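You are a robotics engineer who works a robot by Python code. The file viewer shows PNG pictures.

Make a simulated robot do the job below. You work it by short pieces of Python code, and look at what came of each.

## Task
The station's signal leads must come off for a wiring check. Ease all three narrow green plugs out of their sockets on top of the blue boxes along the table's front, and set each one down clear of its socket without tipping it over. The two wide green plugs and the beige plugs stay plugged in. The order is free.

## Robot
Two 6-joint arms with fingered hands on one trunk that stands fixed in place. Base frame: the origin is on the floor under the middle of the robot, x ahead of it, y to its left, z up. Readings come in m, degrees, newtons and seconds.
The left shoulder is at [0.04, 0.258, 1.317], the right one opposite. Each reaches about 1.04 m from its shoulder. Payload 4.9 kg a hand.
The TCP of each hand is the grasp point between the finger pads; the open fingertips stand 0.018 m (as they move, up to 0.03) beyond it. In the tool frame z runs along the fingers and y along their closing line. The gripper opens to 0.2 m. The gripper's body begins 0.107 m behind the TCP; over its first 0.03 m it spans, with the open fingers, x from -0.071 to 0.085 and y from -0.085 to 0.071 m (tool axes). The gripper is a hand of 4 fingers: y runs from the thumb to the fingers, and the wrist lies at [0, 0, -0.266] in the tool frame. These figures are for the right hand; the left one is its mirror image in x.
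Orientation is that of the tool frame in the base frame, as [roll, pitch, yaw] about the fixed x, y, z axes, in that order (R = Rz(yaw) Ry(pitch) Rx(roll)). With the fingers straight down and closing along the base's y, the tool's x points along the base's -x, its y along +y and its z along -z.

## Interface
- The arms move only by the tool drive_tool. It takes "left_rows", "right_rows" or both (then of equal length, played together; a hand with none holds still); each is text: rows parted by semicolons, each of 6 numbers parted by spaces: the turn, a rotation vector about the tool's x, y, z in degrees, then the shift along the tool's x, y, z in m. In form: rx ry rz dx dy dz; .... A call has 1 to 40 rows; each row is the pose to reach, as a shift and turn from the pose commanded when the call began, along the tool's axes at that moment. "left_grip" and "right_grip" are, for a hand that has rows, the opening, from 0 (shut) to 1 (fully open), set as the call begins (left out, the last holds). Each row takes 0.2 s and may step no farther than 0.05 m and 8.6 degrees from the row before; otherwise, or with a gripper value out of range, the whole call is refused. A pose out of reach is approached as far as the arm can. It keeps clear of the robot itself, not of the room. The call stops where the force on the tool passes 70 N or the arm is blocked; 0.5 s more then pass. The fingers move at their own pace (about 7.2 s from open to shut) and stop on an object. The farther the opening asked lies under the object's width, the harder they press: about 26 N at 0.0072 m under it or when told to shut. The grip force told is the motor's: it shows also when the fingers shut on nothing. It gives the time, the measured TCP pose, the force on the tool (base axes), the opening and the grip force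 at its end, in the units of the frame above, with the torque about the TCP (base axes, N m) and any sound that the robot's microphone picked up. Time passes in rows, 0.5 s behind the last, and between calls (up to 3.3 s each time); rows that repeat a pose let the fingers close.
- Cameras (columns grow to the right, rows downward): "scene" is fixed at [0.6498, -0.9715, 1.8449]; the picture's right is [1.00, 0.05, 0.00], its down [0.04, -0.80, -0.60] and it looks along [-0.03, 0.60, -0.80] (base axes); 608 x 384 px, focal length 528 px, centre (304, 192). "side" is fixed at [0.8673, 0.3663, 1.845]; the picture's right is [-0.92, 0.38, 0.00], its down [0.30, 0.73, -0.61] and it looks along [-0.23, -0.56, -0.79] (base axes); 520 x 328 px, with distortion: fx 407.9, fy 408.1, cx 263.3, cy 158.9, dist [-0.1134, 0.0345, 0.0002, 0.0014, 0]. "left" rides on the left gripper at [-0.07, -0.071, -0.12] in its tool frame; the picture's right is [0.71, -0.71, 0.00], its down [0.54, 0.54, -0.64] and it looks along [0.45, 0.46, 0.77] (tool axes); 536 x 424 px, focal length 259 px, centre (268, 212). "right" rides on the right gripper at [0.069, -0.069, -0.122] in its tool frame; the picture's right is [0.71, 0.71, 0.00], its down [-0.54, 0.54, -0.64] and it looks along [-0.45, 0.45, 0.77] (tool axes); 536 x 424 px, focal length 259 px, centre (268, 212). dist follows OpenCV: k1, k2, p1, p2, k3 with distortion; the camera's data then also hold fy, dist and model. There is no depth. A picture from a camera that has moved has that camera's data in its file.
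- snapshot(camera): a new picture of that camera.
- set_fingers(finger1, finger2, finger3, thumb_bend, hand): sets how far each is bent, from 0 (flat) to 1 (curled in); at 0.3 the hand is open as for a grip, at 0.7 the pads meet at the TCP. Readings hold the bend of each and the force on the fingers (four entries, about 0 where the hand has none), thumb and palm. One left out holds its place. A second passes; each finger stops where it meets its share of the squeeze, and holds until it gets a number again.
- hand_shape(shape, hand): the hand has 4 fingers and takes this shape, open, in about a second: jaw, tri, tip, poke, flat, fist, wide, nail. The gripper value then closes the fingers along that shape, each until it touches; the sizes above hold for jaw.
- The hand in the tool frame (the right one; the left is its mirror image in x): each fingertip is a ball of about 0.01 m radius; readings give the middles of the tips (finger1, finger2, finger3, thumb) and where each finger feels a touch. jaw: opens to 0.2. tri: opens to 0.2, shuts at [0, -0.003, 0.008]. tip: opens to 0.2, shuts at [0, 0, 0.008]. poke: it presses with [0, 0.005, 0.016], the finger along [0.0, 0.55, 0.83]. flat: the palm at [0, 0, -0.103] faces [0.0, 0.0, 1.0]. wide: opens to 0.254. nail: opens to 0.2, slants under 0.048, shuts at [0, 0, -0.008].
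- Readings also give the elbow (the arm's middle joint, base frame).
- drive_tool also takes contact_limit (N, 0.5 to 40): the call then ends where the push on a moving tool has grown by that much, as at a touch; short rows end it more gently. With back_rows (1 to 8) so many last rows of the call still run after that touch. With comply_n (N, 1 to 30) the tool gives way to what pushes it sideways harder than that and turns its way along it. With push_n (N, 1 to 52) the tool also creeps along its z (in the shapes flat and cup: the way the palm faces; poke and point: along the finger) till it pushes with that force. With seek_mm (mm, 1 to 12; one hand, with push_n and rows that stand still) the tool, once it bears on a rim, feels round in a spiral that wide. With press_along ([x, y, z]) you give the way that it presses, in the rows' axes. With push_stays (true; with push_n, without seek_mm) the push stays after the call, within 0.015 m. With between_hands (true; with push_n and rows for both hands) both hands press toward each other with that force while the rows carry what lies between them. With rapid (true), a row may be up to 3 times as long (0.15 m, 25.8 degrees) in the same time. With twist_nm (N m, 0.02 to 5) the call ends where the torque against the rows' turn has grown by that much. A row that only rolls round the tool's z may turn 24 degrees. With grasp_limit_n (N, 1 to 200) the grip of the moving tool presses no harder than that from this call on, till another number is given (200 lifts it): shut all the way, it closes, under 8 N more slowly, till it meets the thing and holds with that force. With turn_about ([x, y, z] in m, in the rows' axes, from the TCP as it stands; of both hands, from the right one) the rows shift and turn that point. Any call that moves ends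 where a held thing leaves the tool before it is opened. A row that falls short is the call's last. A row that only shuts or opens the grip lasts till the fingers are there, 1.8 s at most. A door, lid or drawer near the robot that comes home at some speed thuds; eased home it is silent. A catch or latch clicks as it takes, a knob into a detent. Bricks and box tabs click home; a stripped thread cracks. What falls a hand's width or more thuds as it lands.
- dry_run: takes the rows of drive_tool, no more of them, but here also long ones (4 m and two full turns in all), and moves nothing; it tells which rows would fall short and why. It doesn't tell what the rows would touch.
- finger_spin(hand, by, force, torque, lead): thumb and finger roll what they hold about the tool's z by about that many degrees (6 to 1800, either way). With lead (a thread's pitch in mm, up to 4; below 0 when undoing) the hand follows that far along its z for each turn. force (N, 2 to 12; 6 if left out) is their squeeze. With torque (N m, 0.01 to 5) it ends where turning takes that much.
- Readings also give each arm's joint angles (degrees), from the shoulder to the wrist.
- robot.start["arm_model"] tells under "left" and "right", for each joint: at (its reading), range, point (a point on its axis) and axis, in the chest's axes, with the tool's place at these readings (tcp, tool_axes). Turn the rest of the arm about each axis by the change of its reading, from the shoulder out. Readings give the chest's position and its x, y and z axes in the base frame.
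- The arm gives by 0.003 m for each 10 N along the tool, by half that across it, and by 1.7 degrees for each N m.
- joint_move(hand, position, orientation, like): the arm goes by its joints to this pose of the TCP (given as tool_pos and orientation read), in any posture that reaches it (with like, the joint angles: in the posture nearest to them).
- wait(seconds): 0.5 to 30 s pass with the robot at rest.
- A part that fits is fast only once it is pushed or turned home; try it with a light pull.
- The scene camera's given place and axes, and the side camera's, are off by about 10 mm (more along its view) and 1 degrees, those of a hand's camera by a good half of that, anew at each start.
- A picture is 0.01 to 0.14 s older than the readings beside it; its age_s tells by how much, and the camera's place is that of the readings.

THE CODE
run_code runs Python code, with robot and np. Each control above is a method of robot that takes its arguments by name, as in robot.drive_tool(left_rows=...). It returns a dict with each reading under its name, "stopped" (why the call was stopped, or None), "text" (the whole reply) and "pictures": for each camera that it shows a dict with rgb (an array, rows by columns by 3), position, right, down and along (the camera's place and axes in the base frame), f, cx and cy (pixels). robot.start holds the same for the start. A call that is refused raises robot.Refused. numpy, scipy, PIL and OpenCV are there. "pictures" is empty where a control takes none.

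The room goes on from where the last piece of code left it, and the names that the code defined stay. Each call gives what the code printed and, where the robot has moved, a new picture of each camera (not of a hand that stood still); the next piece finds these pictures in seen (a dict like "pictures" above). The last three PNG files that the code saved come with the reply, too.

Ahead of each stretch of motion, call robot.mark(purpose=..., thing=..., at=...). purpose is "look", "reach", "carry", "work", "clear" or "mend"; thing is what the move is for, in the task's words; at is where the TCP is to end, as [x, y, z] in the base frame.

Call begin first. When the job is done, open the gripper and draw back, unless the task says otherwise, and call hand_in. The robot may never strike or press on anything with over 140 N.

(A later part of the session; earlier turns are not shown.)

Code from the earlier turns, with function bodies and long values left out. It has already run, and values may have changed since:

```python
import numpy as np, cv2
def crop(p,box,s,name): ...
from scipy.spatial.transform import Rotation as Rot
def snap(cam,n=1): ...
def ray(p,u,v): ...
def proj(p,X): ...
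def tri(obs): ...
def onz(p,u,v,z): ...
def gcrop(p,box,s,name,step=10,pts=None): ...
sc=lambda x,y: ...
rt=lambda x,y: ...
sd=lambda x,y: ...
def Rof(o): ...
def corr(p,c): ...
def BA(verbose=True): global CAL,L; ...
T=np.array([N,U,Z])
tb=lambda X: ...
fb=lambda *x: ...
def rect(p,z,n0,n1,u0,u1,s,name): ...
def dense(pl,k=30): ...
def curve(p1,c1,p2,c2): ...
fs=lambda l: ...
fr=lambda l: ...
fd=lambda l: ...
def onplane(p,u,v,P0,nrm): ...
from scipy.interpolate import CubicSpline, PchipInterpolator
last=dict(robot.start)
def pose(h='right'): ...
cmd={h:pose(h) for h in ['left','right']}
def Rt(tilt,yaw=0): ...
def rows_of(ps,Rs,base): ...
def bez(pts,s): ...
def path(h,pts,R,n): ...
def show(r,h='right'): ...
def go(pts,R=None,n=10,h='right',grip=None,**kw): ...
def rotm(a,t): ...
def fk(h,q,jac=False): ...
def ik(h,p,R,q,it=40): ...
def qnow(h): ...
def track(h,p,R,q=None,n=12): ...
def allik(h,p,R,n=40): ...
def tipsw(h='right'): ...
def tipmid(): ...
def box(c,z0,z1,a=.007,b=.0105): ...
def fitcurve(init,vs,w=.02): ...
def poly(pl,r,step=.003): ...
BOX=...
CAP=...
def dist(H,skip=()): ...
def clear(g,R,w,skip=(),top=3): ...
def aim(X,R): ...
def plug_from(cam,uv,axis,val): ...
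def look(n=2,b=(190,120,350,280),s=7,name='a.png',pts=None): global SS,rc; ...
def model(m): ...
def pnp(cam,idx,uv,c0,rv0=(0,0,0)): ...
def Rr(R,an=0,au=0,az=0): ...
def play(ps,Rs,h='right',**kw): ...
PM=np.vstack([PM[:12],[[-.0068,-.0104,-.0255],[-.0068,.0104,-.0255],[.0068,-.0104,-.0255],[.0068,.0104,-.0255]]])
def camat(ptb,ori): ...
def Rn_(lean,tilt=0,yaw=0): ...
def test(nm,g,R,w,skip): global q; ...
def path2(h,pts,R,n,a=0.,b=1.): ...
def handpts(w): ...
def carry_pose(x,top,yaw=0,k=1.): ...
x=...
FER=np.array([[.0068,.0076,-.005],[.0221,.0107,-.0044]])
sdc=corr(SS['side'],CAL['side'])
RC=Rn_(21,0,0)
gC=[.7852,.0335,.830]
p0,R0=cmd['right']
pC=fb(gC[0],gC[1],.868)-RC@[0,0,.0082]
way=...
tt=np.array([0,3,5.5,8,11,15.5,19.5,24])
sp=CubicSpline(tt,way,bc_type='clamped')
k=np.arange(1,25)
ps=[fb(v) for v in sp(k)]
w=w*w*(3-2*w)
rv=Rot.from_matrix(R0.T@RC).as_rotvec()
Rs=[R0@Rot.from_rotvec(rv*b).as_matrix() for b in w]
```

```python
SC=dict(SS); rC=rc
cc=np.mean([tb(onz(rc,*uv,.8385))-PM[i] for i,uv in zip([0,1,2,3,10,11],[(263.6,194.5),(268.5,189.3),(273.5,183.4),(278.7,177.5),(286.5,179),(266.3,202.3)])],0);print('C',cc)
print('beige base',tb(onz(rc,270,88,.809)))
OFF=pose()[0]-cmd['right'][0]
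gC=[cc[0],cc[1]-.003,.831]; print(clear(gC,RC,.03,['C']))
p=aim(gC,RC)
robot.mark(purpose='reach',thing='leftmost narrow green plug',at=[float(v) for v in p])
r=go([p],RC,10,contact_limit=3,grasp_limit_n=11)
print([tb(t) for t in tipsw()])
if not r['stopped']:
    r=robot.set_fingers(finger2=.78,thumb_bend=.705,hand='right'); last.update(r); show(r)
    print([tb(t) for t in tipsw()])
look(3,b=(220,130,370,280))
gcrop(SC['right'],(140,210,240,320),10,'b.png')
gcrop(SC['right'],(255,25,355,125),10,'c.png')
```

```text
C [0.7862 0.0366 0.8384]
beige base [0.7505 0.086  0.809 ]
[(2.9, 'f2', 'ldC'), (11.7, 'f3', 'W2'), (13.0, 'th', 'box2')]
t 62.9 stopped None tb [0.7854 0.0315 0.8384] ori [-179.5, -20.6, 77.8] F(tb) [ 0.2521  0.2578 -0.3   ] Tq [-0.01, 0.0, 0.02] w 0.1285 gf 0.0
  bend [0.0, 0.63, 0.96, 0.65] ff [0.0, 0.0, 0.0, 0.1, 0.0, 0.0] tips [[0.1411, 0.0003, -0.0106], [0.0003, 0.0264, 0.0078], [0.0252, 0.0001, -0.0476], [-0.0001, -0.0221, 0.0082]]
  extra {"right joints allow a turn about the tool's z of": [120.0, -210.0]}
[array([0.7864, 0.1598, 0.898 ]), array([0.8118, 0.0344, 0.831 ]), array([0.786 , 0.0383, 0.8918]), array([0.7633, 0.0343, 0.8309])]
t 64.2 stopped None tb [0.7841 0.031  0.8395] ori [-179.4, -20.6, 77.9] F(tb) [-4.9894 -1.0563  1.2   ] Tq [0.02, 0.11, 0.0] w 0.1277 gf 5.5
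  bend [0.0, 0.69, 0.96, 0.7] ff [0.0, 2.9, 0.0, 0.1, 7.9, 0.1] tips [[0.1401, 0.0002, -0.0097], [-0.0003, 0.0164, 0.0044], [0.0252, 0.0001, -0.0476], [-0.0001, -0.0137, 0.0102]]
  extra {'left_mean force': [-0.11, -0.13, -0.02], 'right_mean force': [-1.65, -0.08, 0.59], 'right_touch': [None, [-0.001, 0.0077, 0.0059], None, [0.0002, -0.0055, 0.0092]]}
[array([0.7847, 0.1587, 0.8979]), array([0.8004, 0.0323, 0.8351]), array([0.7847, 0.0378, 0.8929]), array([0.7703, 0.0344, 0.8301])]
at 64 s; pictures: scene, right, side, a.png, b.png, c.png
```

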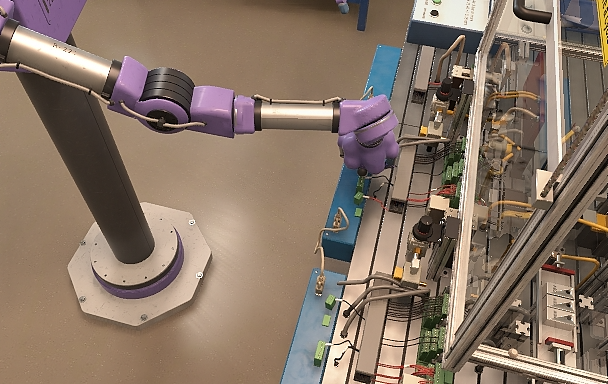

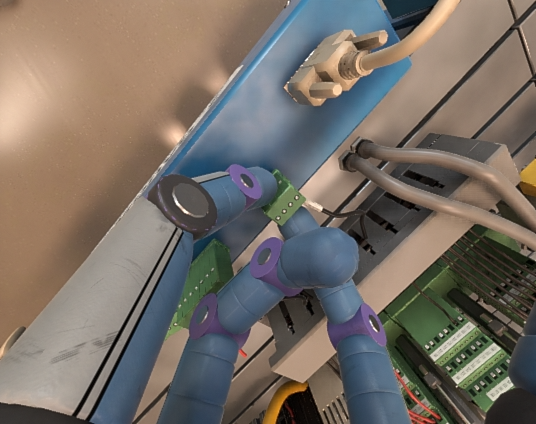

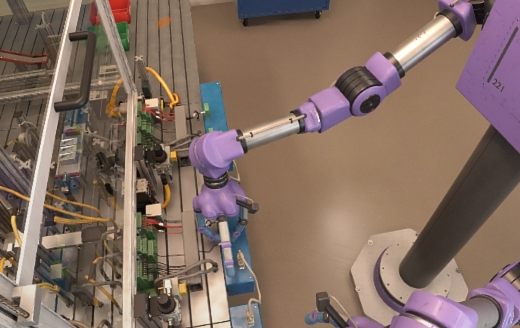

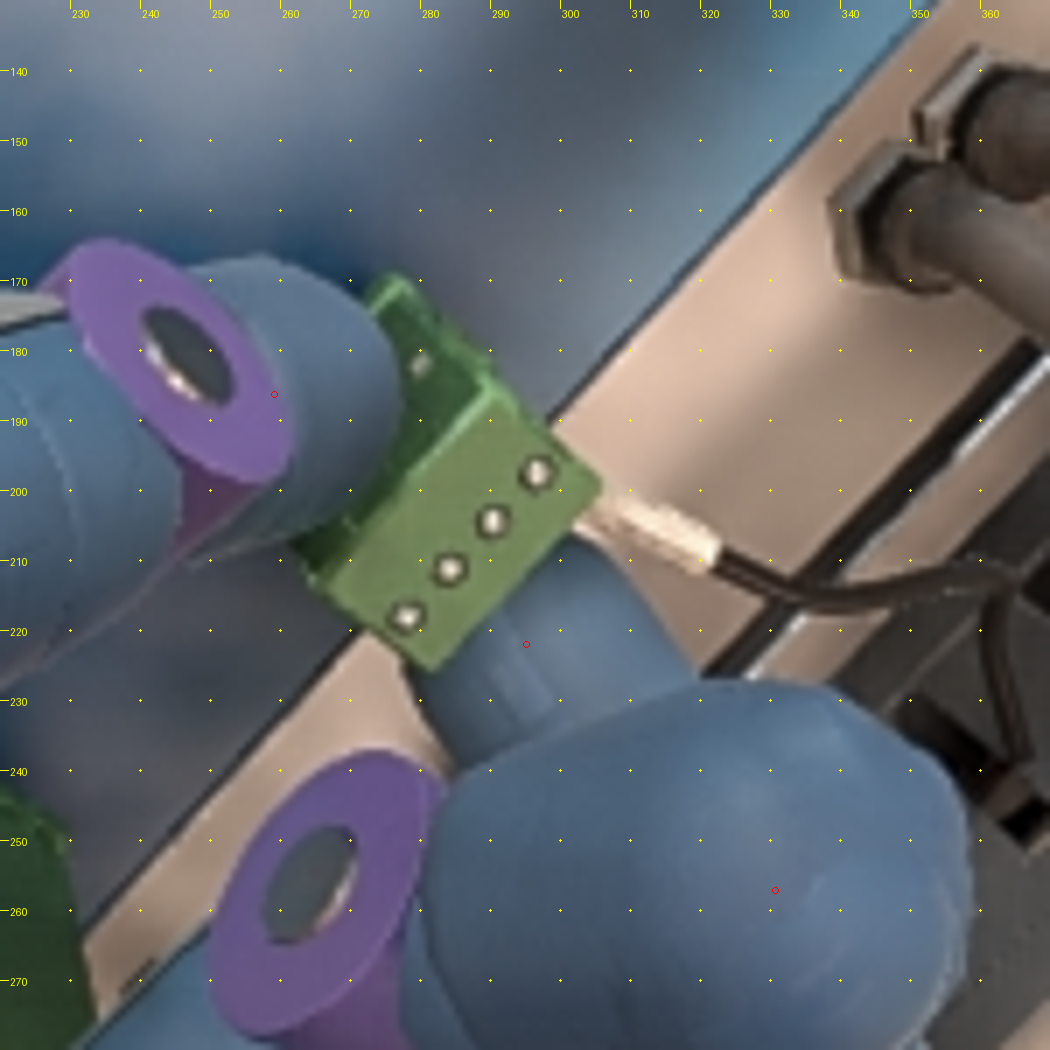

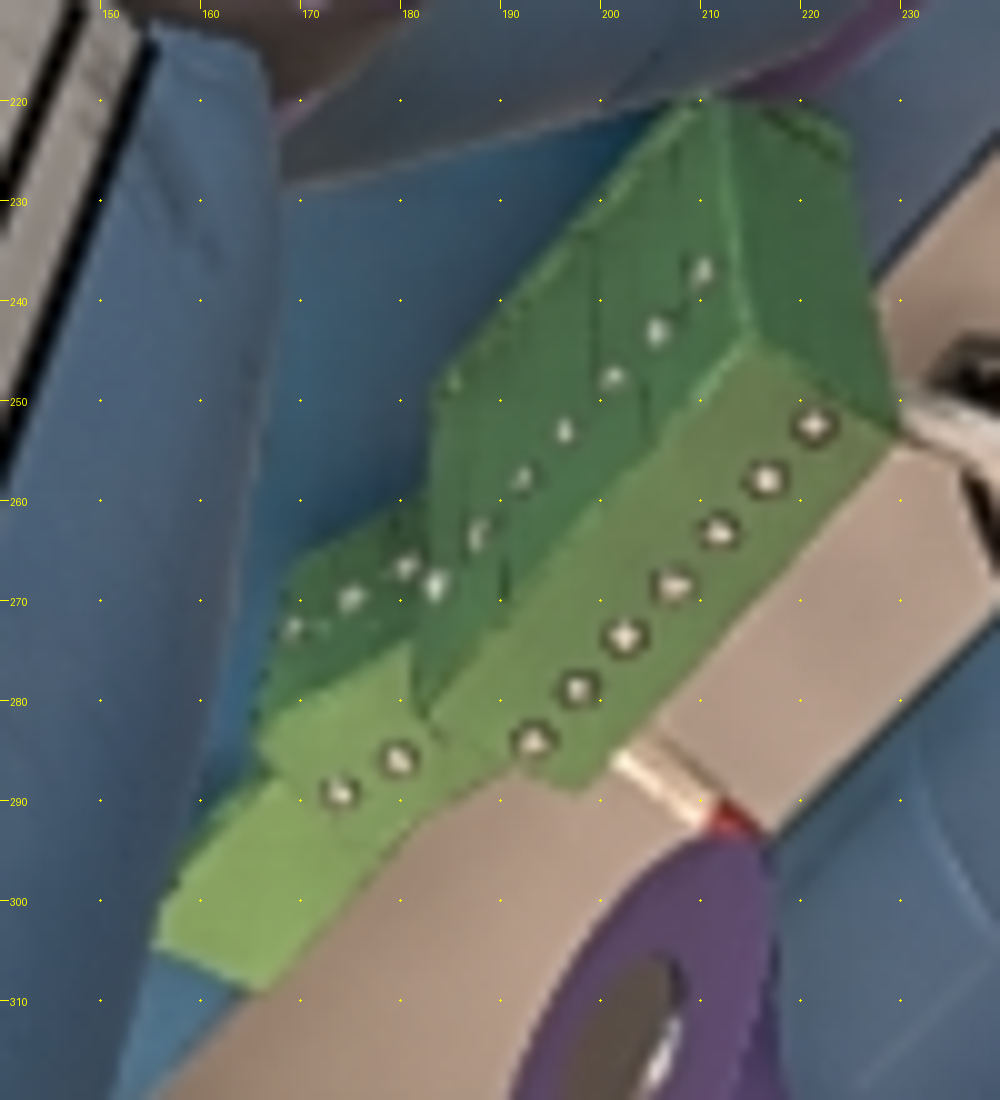

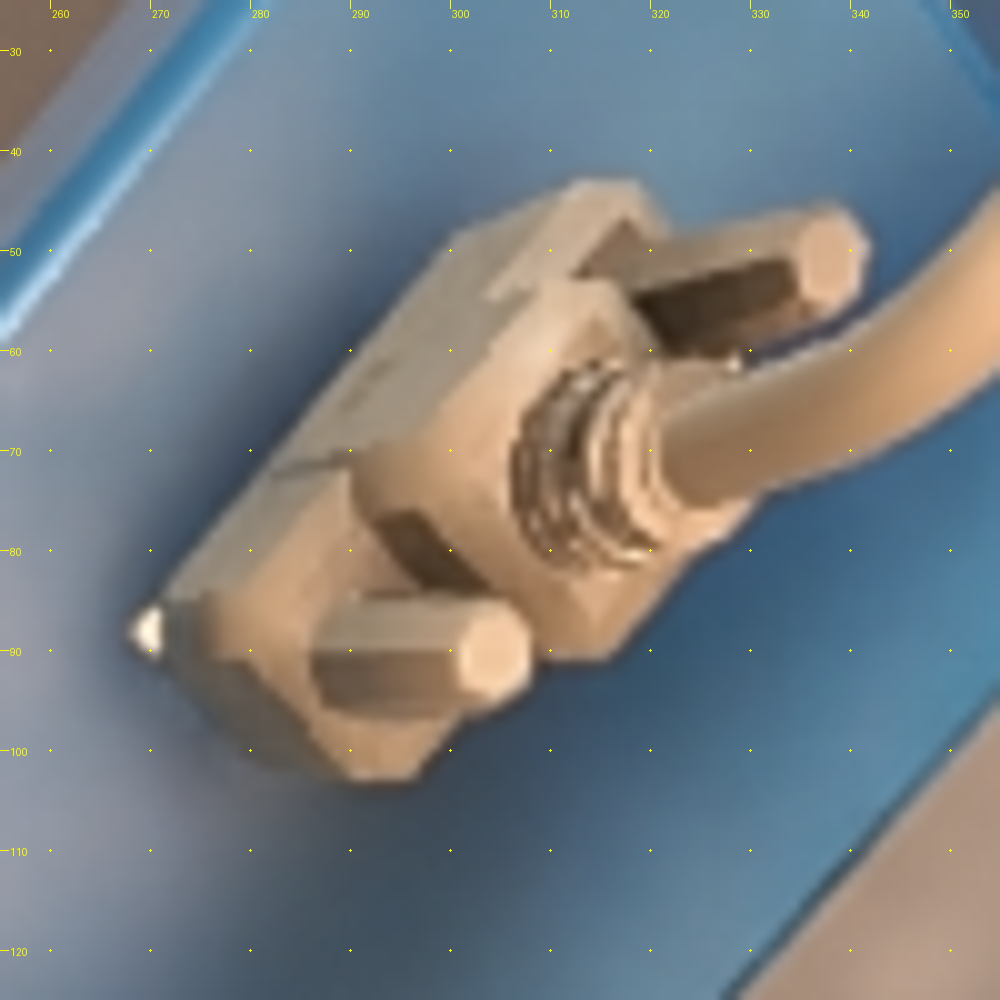

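```python
print('B now'); xBf=pnp(rC,[0,1,4,5,6,8,12],[(174,289.2),(180,286),(169.4,272.7),(175.2,269.7),(180.8,266.6),(164.8,283.5),(169.8,265.3)],[.79,-.066,.833],(0,0,-.3))
p0,R0=cmd['right']; pg=p0+fb(-.001,0,0); p=pg+[0,0,.010]
robot.mark(purpose='work',thing='leftmost narrow green plug',at=[float(v) for v in p])
zs=np.array([0,0,.02,.05,.12,.22,.36,.52,.68,.82,.94,1])
r=play([p0+(pg-p0)*min(1,(i+1)/3)+[0,0,.010*z] for i,z in enumerate(zs)],[R0]*len(zs),contact_limit=22)
print([tb(t) for t in tipsw()])
look(3,b=(220,130,370,280))
```

```text
B now
top [ 0.7889 -0.0658  0.8308] rot(n,u,z) [  0.7536  -4.081  -19.372 ] err 0.5329344943911565
t 66.8 stopped None tb [0.7837 0.0304 0.8439] ori [-179.7, -20.6, 78.1] F(tb) [-2.5022 -0.7342 -6.4   ] Tq [-0.02, 0.05, 0.0] w 0.1277 gf 5.0
  bend [0.0, 0.68, 0.96, 0.7] ff [0.0, 3.4, 0.1, 0.0, 5.8, 0.0] tips [[0.1409, 0.0003, -0.0098], [-0.0003, 0.015, 0.0058], [0.0252, 0.0001, -0.0476], [0.0, -0.0127, 0.01]]
  extra {'right_touch': [None, [0.0, 0.0083, 0.0055], None, [0.0, -0.005, 0.0096]], "right joints allow a turn about the tool's z of": [120.0, -210.0]}
[array([0.7839, 0.1588, 0.9026]), array([0.7987, 0.0322, 0.8383]), array([0.784 , 0.0372, 0.8973]), array([0.7709, 0.0339, 0.8346])]
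at 67 s; pictures: scene, right, side, a.png
```

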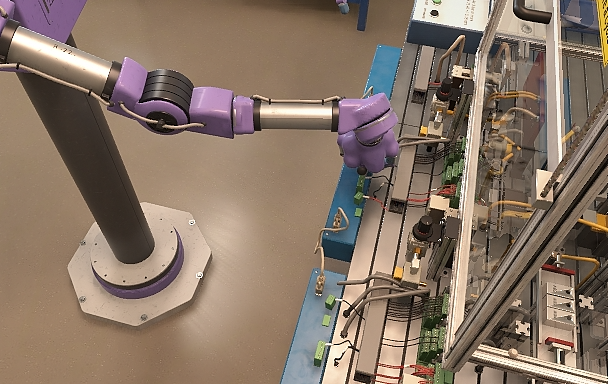

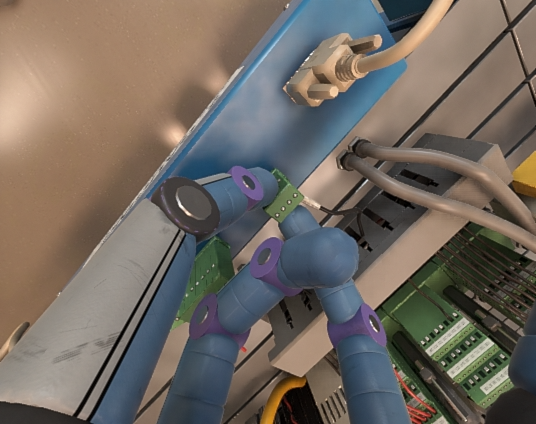

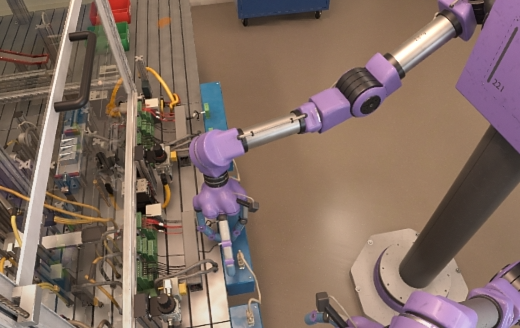

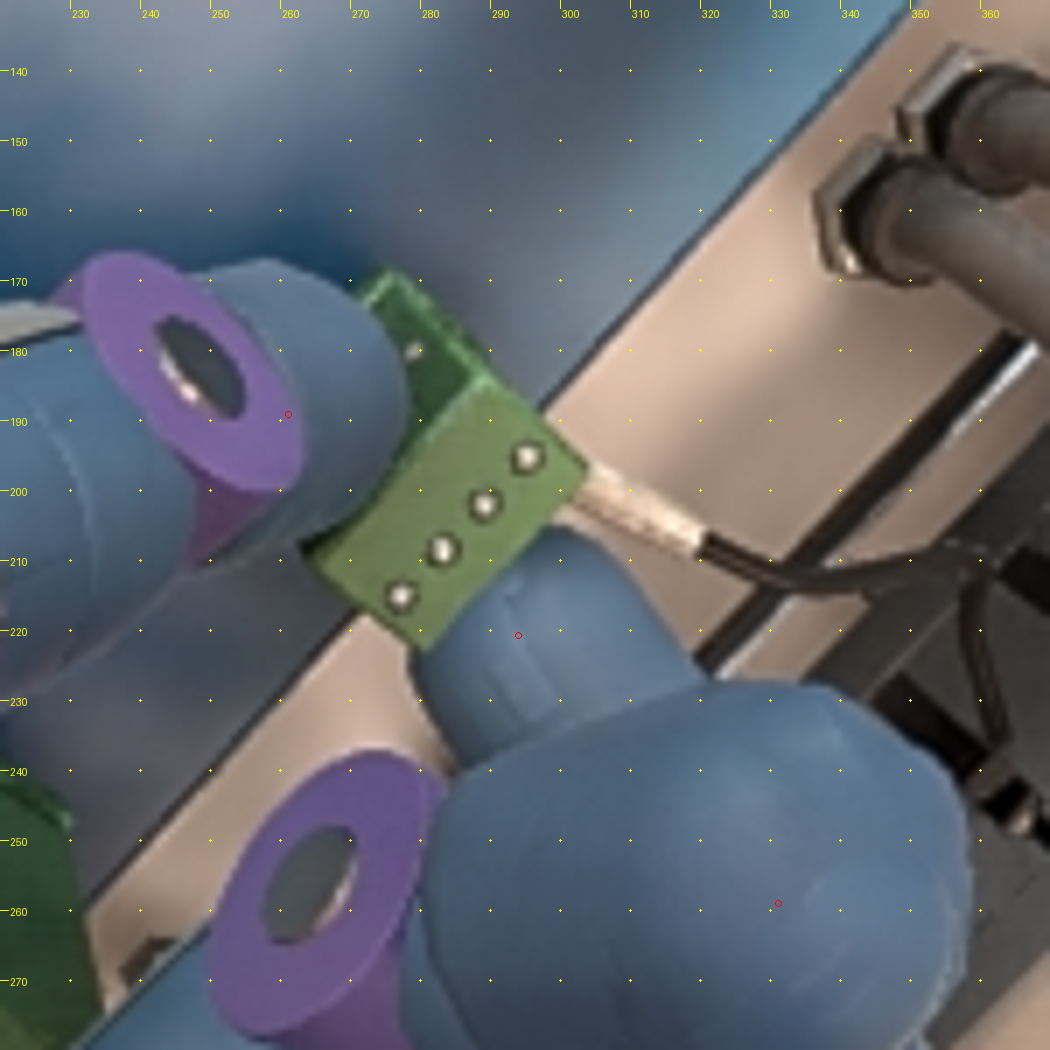

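```python
gC=[.7855,.0338,.828]; p=aim(gC,RC)
robot.mark(purpose='mend',thing='leftmost narrow green plug',at=[float(v) for v in p])
r=robot.set_fingers(finger2=.645,thumb_bend=.65,hand='right'); last.update(r); show(r)
r=go([p],RC,6,contact_limit=4,grasp_limit_n=200)
print([tb(t) for t in tipsw()])
if not r['stopped']:
    r=robot.set_fingers(finger2=.8,thumb_bend=.72,hand='right'); last.update(r); show(r)
    print([tb(t) for t in tipsw()])
look(3,b=(220,130,370,280))
```

```text
t 68.1 stopped None tb [0.7865 0.0305 0.8486] ori [-179.9, -20.7, 78.0] F(tb) [-0.145   0.6848  0.5   ] Tq [-0.03, 0.01, -0.01] w 0.1298 gf 0.1
  bend [0.0, 0.64, 0.96, 0.66] ff [0.1, 0.1, 0.0, 0.0, 0.0, 0.1] tips [[0.1409, 0.0003, -0.0098], [0.0002, 0.0245, 0.0068], [0.0252, 0.0001, -0.0476], [-0.0006, -0.0276, 0.0122]]
  extra {'left_mean force': [-0.07, -0.26, -0.25], 'right_mean force': [-0.66, 0.13, -1.38]}
t 69.6 stopped None tb [0.7858 0.0311 0.8345] ori [-179.9, -20.7, 78.2] F(tb) [ 0.2635 -0.7619  0.4   ] Tq [0.0, -0.01, -0.02] w 0.1284 gf 0.1
  bend [0.0, 0.64, 0.96, 0.65] ff [0.0, 0.1, 0.0, 0.0, 0.0, 0.0] tips [[0.1409, 0.0003, -0.0098], [0.0002, 0.0245, 0.0068], [0.0252, 0.0001, -0.0476], [0.0001, -0.0226, 0.0076]]
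  extra {"right joints allow a turn about the tool's z of": [120.0, -210.0]}
[array([0.7858, 0.1595, 0.8935]), array([0.8103, 0.0338, 0.8282]), array([0.786 , 0.0379, 0.8879]), array([0.7632, 0.0338, 0.8275])]
t 70.8 stopped None tb [0.7837 0.0305 0.8347] ori [-179.5, -20.7, 78.2] F(tb) [-9.6589 -2.6581  4.8   ] Tq [0.05, 0.16, 0.05] w 0.1277 gf 15.2
  bend [0.0, 0.7, 0.96, 0.74] ff [0.1, 10.7, 0.0, 0.0, 20.0, 0.1] tips [[0.1409, 0.0003, -0.0098], [0.0, 0.0149, 0.0036], [0.0252, 0.0001, -0.0476], [-0.0005, -0.0119, 0.0104]]
  extra {'left_mean force': [0.17, -0.1, 0.04], 'right_mean force': [-4.59, 0.04, 1.98], 'right_touch': [None, [0.0004, 0.0081, 0.0042], None, [0.0, -0.0066, 0.0107]]}
[array([0.7837, 0.1588, 0.8937]), array([0.7985, 0.0318, 0.8312]), array([0.7842, 0.0372, 0.8881]), array([0.7717, 0.0336, 0.8249])]
at 71 s; pictures: scene, right, side, a.png
```

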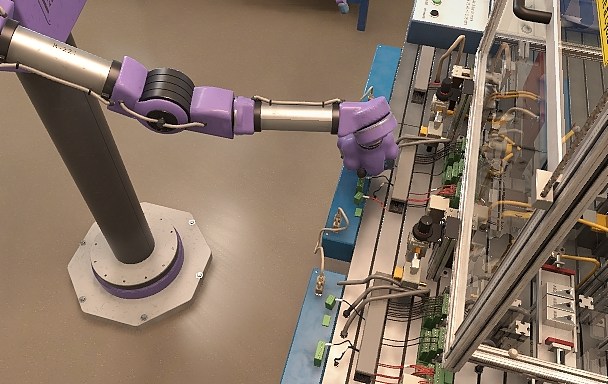

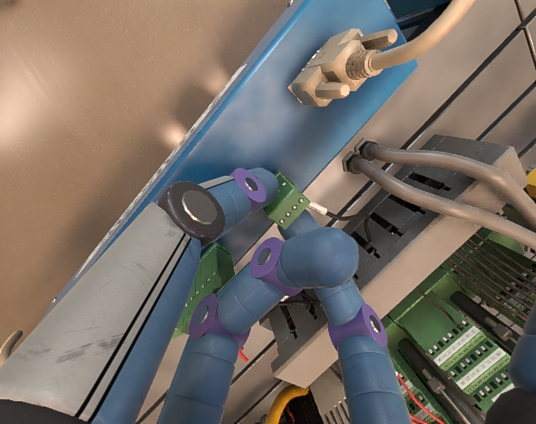

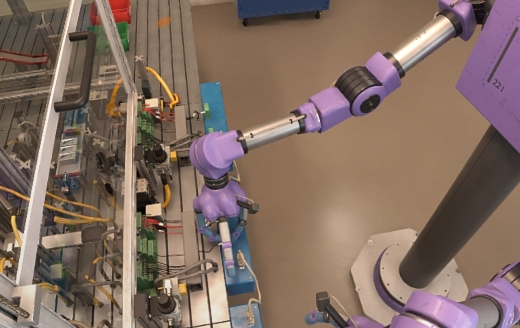

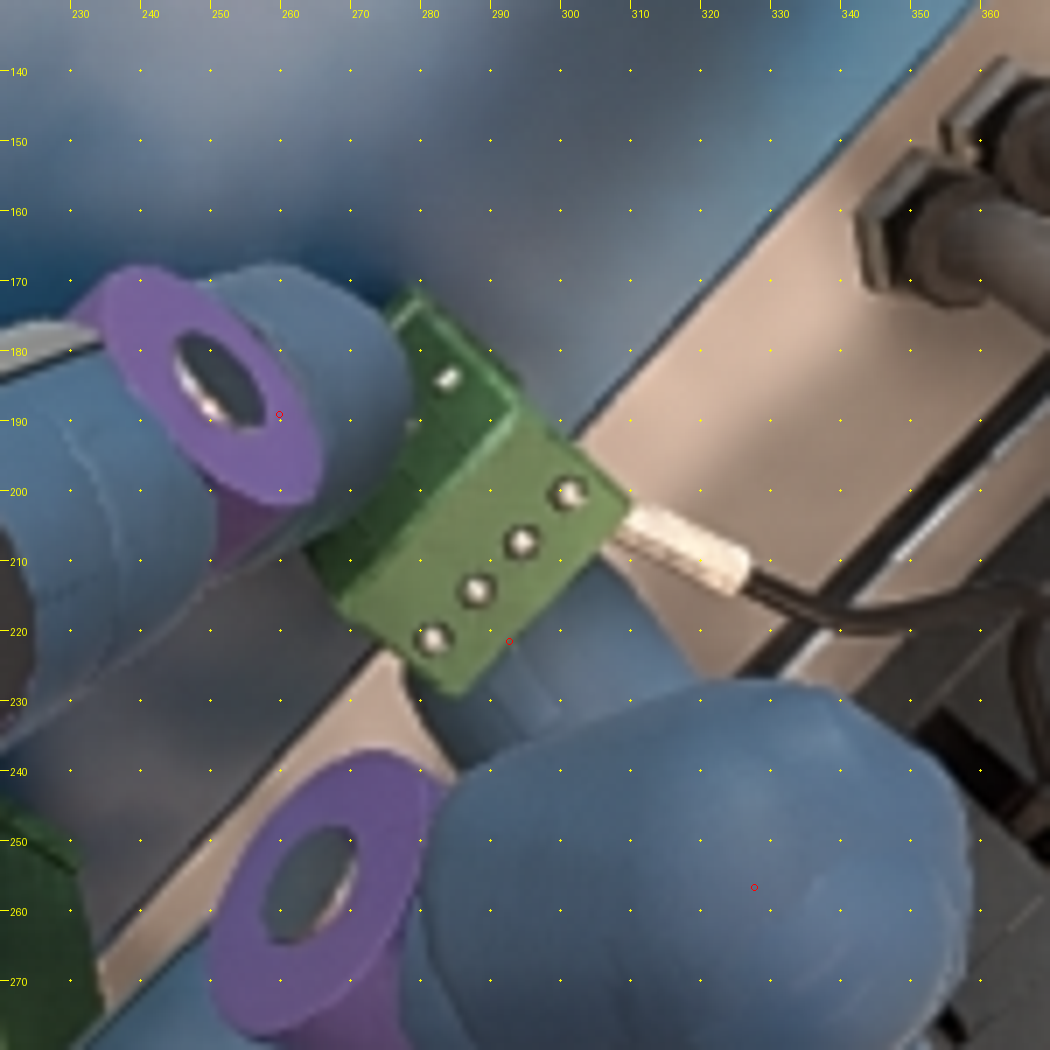

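```python
p0=cmd['right'][0].copy(); pg=p0+fb(-.003,0,0); p=pg+[0,0,.013]
robot.mark(purpose='work',thing='leftmost narrow green plug',at=[float(v) for v in p])
r=go([pg,pg+[0,0,.006],p],None,10,contact_limit=26)
print([tb(t) for t in tipsw()])
look(3,b=(220,130,370,280))
```

```text
t 73.1 stopped None tb [0.7846 0.0317 0.8489] ori [-179.8, -20.7, 78.2] F(tb) [ 0.8091 -0.442  -0.1   ] Tq [0.01, 0.04, 0.03] w 0.1276 gf 13.2
  bend [0.0, 0.68, 0.96, 0.76] ff [0.0, 13.8, 0.0, 0.0, 13.5, 0.0] tips [[0.14, -0.0002, -0.0101], [0.0002, 0.0173, 0.0049], [0.0252, 0.0001, -0.0476], [-0.0003, -0.0105, 0.0104]]
  extra {'right_touch': [None, [-0.0003, 0.01, 0.0053], None, [0.0004, -0.003, 0.0106]], "right joints allow a turn about the tool's z of": [120.0, -220.0], 'heard': 'pop'}
[array([0.784 , 0.1591, 0.9078]), array([0.8018, 0.0337, 0.8443]), array([0.7848, 0.0384, 0.9023]), array([0.774 , 0.035 , 0.8391])]
at 73 s; pictures: scene, right, side, a.png
```

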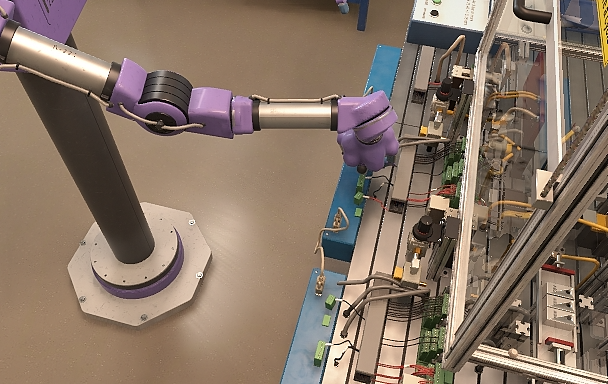

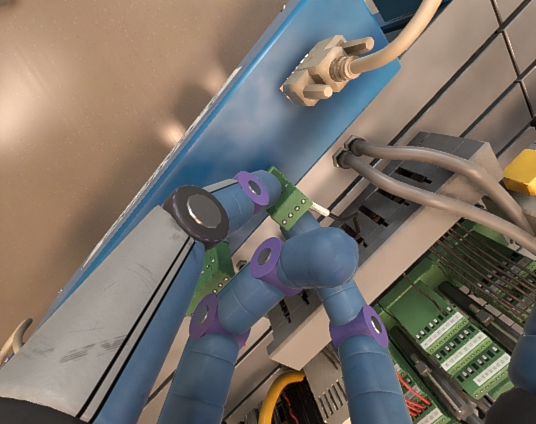

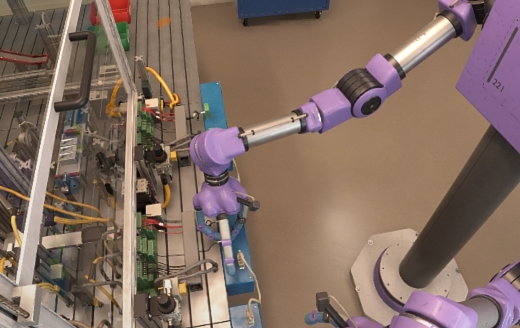

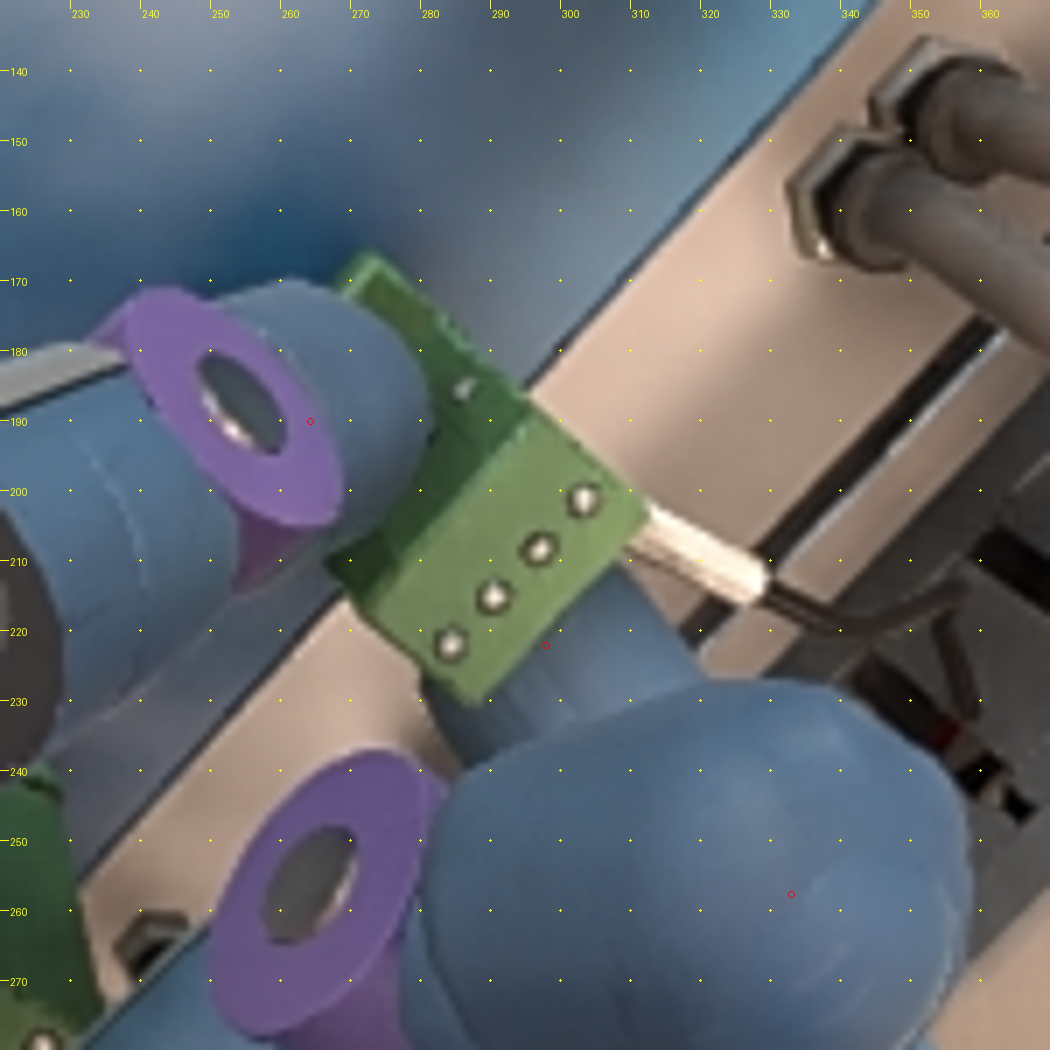

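```python
x=pnp(rc,[0,1,2,3,7,8,9,10,11],[(284.4,222),(290.5,215.1),(297,208.4),(303.3,201.2),(286.2,185.6),(270.8,218),(296,186),(313.7,202.5),(287.7,231.5)],[.787,.037,.852])
BOX['be2b']=(.748,.764,.087,.122,.8,.84)
p,Rn,off=carry_pose(x*np.array([1,1,1,.7,0,1]),[.7935,.0735,.841],-8)
p0=cmd['right'][0]; pts=[p+[0,0,.012],p]
print(tb(p),track('right',p,Rn),clear(tb(p+off+Rn@[0,0,.008])-[0,0,.007],Rn,.028,['C','ldC'],4))
robot.mark(purpose='carry',thing='leftmost narrow green plug',at=[float(v) for v in p-[0,0,.007]])
r=go(pts,Rn,12,contact_limit=4,grasp_limit_n=7)
print([tb(t) for t in tipsw()])
look(3,b=(220,130,370,280))
gcrop(SS['side'],(185,210,265,290),13,'b.png')
```

```text
top [0.7864 0.0379 0.8552] rot(n,u,z) [-2.6003 -4.3628  0.3481] err 1.0540080641006284
[0.7898 0.0665 0.834 ] (array([ 52.3314,  -5.093 ,  37.0039,  47.0487, -96.2249,  51.6157]), np.float64(1.3959624095237874e-05), np.float64(17.906956688030597)) [(2.1, 'th', 'be2b'), (2.1, 'th', 'box2'), (6.7, 'th', 'be2bt'), (6.8, 'f2', 'box2')]
t 76.0 stopped None tb [0.7889 0.0675 0.8345] ori [179.9, -22.7, 70.0] F(tb) [0.1899 0.5513 0.5   ] Tq [0.02, 0.0, -0.02] w 0.1283 gf 5.4
  bend [0.0, 0.72, 0.96, 0.71] ff [0.0, 5.9, 0.0, 0.0, 5.5, 0.0] tips [[0.14, -0.0002, -0.0101], [0.001, 0.0099, 0.0016], [0.0252, 0.0001, -0.0476], [0.0007, -0.0176, 0.013]]
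  extra {'right_touch': [None, [0.0035, 0.0035, 0.007], None, [0.0004, -0.0099, 0.0101]], "right joints allow a turn about the tool's z of": [120.0, -220.0]}
[array([0.8063, 0.1915, 0.8978]), array([0.799 , 0.0676, 0.8334]), array([0.7896, 0.0723, 0.8881]), array([0.7723, 0.0755, 0.8227])]
at 76 s; pictures: scene, right, side, a.png, b.png
```

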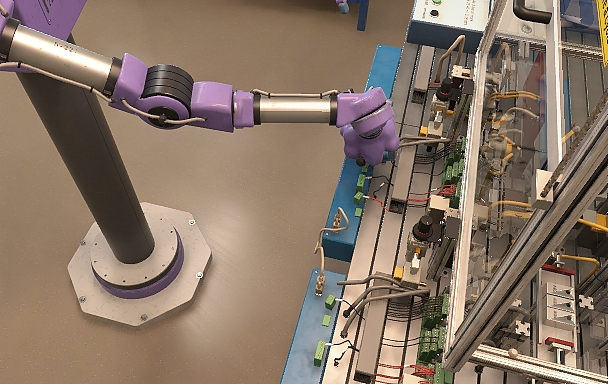

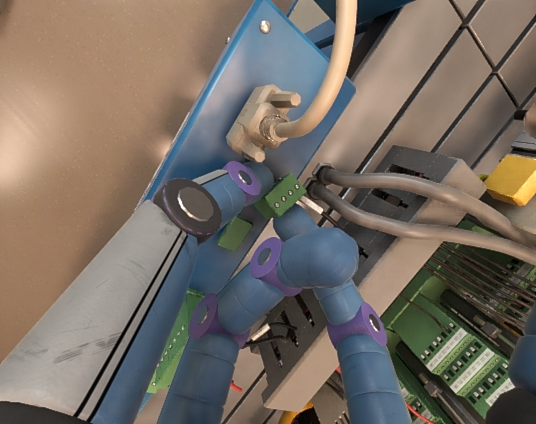

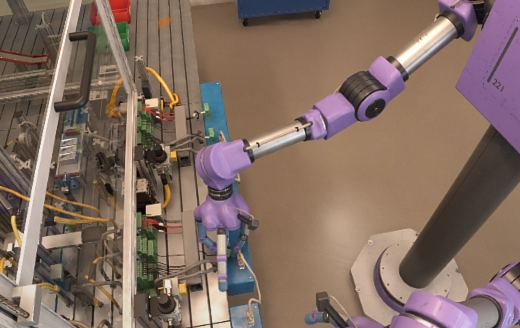

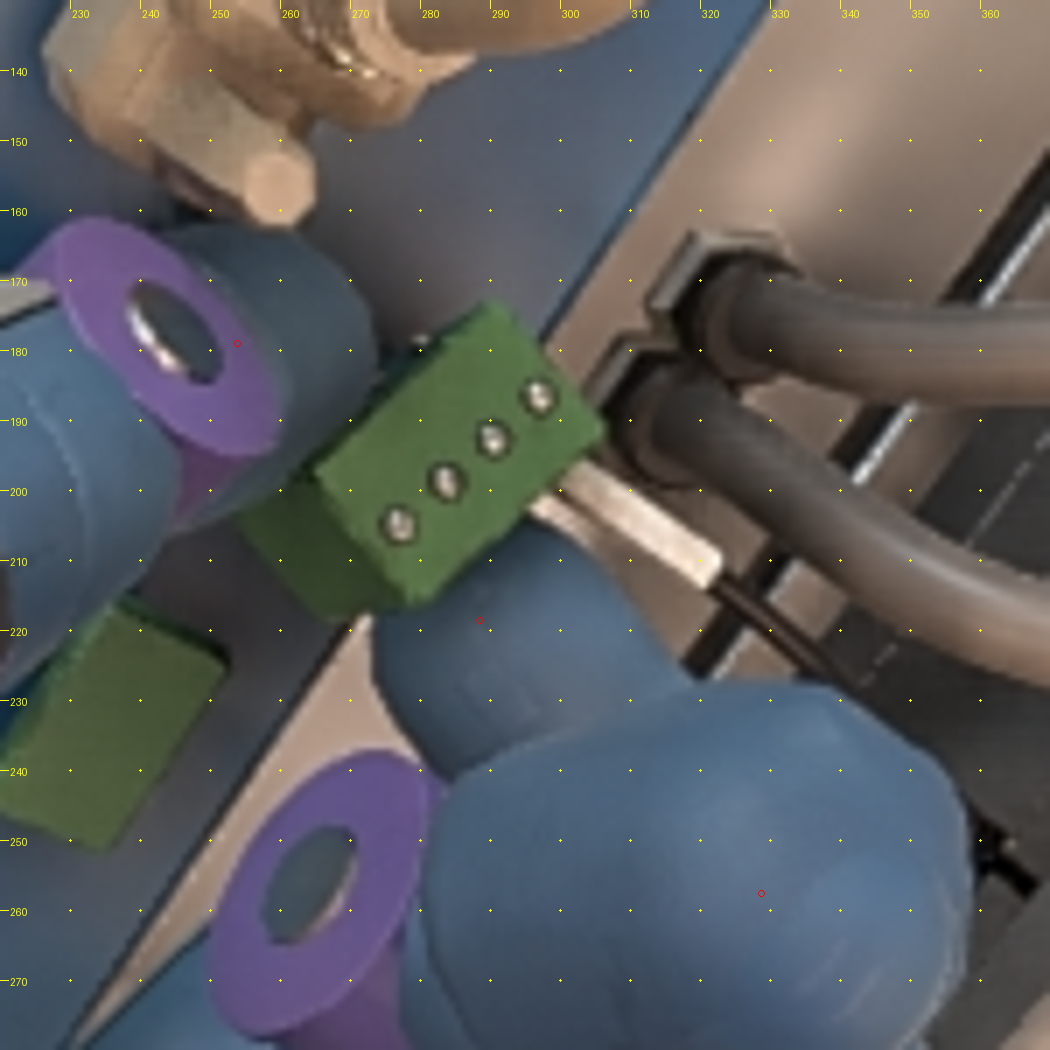

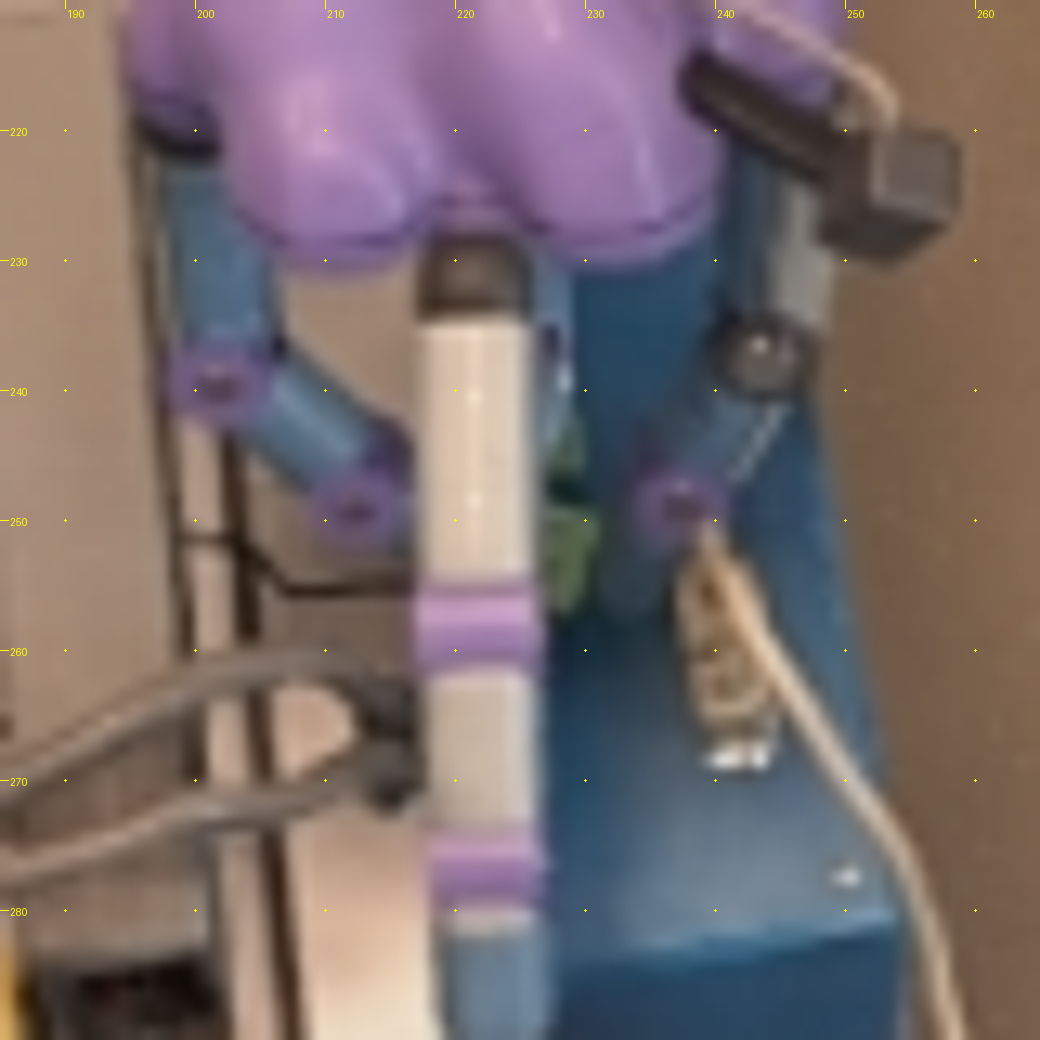

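```python
x=pnp(rc,[0,1,2,3,7,8,9,10,11,12,14],[(277,205),(283.7,198.8),(290.4,192.7),(297.1,186.4),(280,178.4),(264.5,197),(290.7,172.3),(307,191.7),(279.3,217),(253.5,204),(266,219)],[.783,.074,.838],(0,-.3,-.2))
print((Rot.from_rotvec(x[3:]).apply(PM[12:])+x[:3]))
print('up',Rot.from_rotvec(x[3:]).apply([0,0,1]))
for k in (1,.5):
  p,Rn,off=carry_pose(x,[.792,.0735,.836],-12,k)
  print(tb(p),track('right',p,Rn))
```

```text
top [0.7868 0.079  0.8366] rot(n,u,z) [-20.452  -18.1944 -20.1955] err 1.3874004687112063
[[0.7827 0.0618 0.8144]
 [0.7908 0.08   0.8085]
 [0.7949 0.058  0.8193]
 [0.8029 0.0763 0.8134]]
up [-0.2381  0.3907  0.8892]
[0.7954 0.0631 0.8286] (array([  57.1725,    2.3741,   22.003 ,   78.3069, -107.8168,   41.7041]), np.float64(0.06097110579174065), np.float64(18.53152798047034))
[0.7943 0.0616 0.831 ] (array([ 65.4141,  -0.5236,   9.0992,  60.0377, -86.8881,  39.9646]), np.float64(0.009393044323074825), np.float64(7.099197863251275))
at 76 s; pictures: none, as the robot has not moved
```

```python
tw=tipsw(); c=(tw[1]+tw[3])/2; p0,R0=cmd['right']; off=pose()[0]-p0
ax=R0[:,1]; dR=Rot.from_rotvec(ax*np.radians(8)).as_matrix()
p=c+fb(0,0,.002)+dR@(p0+off-c)-off; Rn=dR@R0
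F3=[[-.058,0,-.112],[-.041,0,-.051],[-.004,0,-.038],[.025,0,-.048]]
print(clear(tb(p+off+Rn@[0,0,.008])-[0,.002,.007],Rn,.02,['C','ldC'],5))
robot.mark(purpose='mend',thing='leftmost narrow green plug',at=[float(v) for v in p])
r=go([p+[0,0,.001],p],Rn,7,contact_limit=6,grasp_limit_n=200)
print([tb(t) for t in tipsw()])
look(3,b=(220,130,370,280))
```

```text
[(0.8, 'f3', 'W2'), (4.1, 'th', 'box2'), (5.3, 'f2', 'box2'), (5.4, 'th', 'be2b'), (8.2, 'f3', 'ldW2')]
t 77.7 stopped None tb [0.7899 0.0671 0.8345] ori [-179.9, -30.5, 69.9] F(tb) [-0.2521 -0.2578 -0.4   ] Tq [0.02, 0.02, -0.02] w 0.1278 gf 11.8
  bend [0.0, 0.71, 0.96, 0.73] ff [0.0, 12.1, 0.0, 0.0, 12.1, 0.1] tips [[0.1411, 0.0, -0.0101], [-0.0001, 0.0136, 0.0021], [0.0252, 0.0001, -0.0476], [0.0002, -0.0132, 0.012]]
  extra {'right_touch': [None, [0.0009, 0.007, 0.005], None, [0.0, -0.0063, 0.0086]], "right joints allow a turn about the tool's z of": [120.0, -220.0]}
[array([0.8065, 0.1823, 0.9148]), array([0.8035, 0.0661, 0.8326]), array([0.7898, 0.0646, 0.8883]), array([0.7777, 0.0751, 0.8243])]
at 78 s; pictures: scene, right, side, a.png
```

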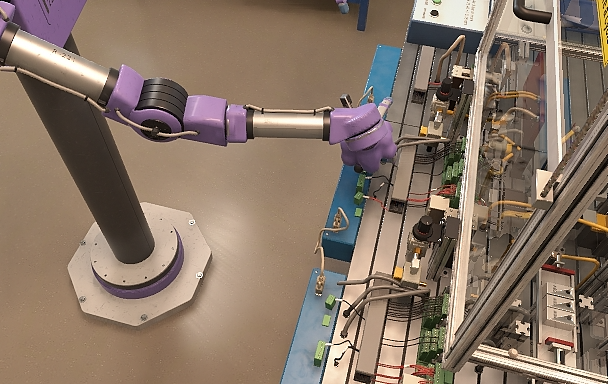

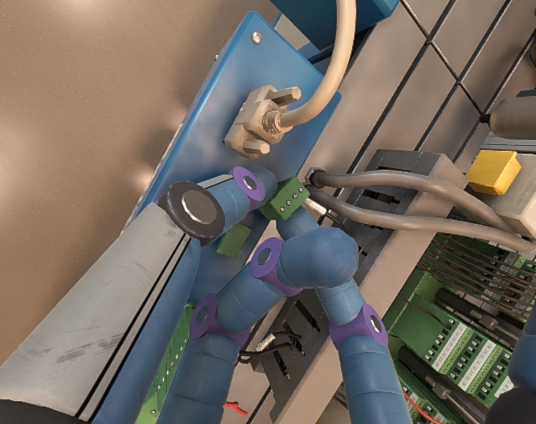

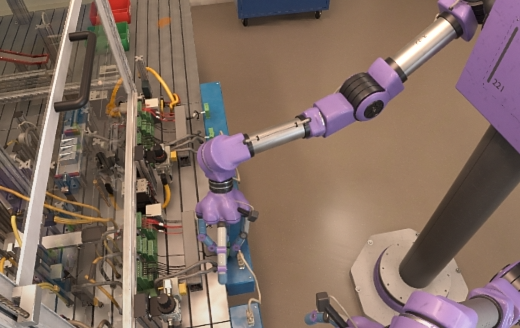

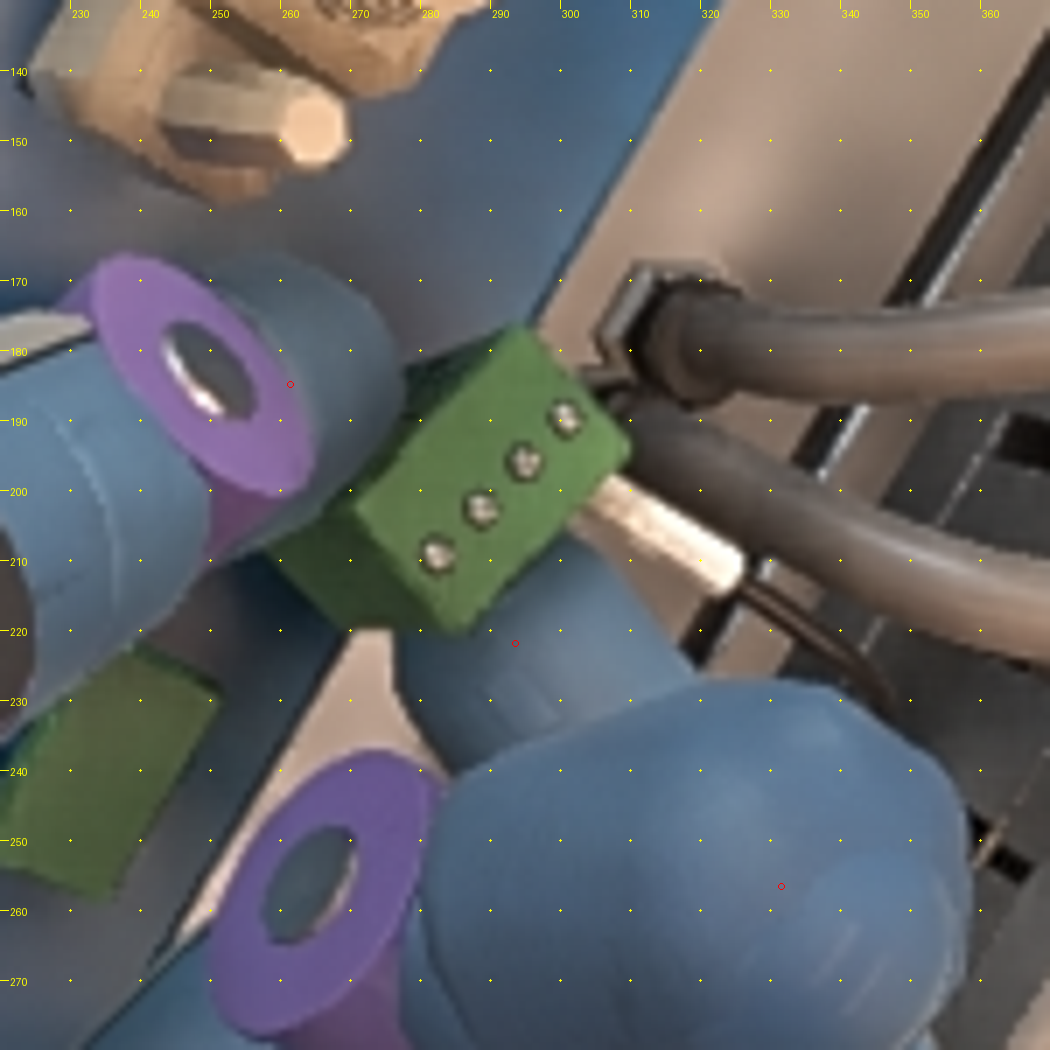

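```python
x=pnp(rc,[0,1,2,3,8,9,10,11,14],[(282.5,209.2),(288.8,202.6),(295,196),(300.8,189.6),(270,201.8),(294.5,175.3),(311,194.3),(285,221.5),(269.5,220)],[.79,.076,.838],(-.2,-.2,-.2))
print((Rot.from_rotvec(x[3:]).apply(PM[12:])+x[:3]))
print('up',Rot.from_rotvec(x[3:]).apply([0,0,1]))
p0,R0=cmd['right']
for au in (2,3,4,5): print(au,track('right',p0+fb(0,-.003,-.004),Rr(R0,0,au)))
```

```text
top [0.7894 0.0769 0.8394] rot(n,u,z) [-12.2641 -12.1225 -19.0005] err 1.254134960279032
[[0.7839 0.0632 0.8152]
 [0.791  0.0824 0.8117]
 [0.7965 0.0591 0.8185]
 [0.8036 0.0783 0.8149]]
up [-0.1697  0.2415  0.9555]
2 (array([ 50.8124,  -2.1538,  37.2172,  56.4584, -94.4451,  47.5459]), np.float64(4.188714440534358e-06), np.float64(20.346218258444733))
3 (array([ 52.1304,  -2.0624,  34.8897,  56.7864, -94.4205,  47.4874]), np.float64(1.0951823689013839e-05), np.float64(20.35439703306991))
4 (array([ 53.5721,  -1.9723,  32.3103,  57.0667, -94.2534,  47.3001]), np.float64(2.3560817271224845e-05), np.float64(20.362575524771724))
5 (array([ 55.1854,  -1.8836,  29.3863,  57.2847, -93.8939,  46.9394]), np.float64(4.68230798834188e-05), np.float64(20.370753733491732))
at 78 s; pictures: none, as the robot has not moved
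```

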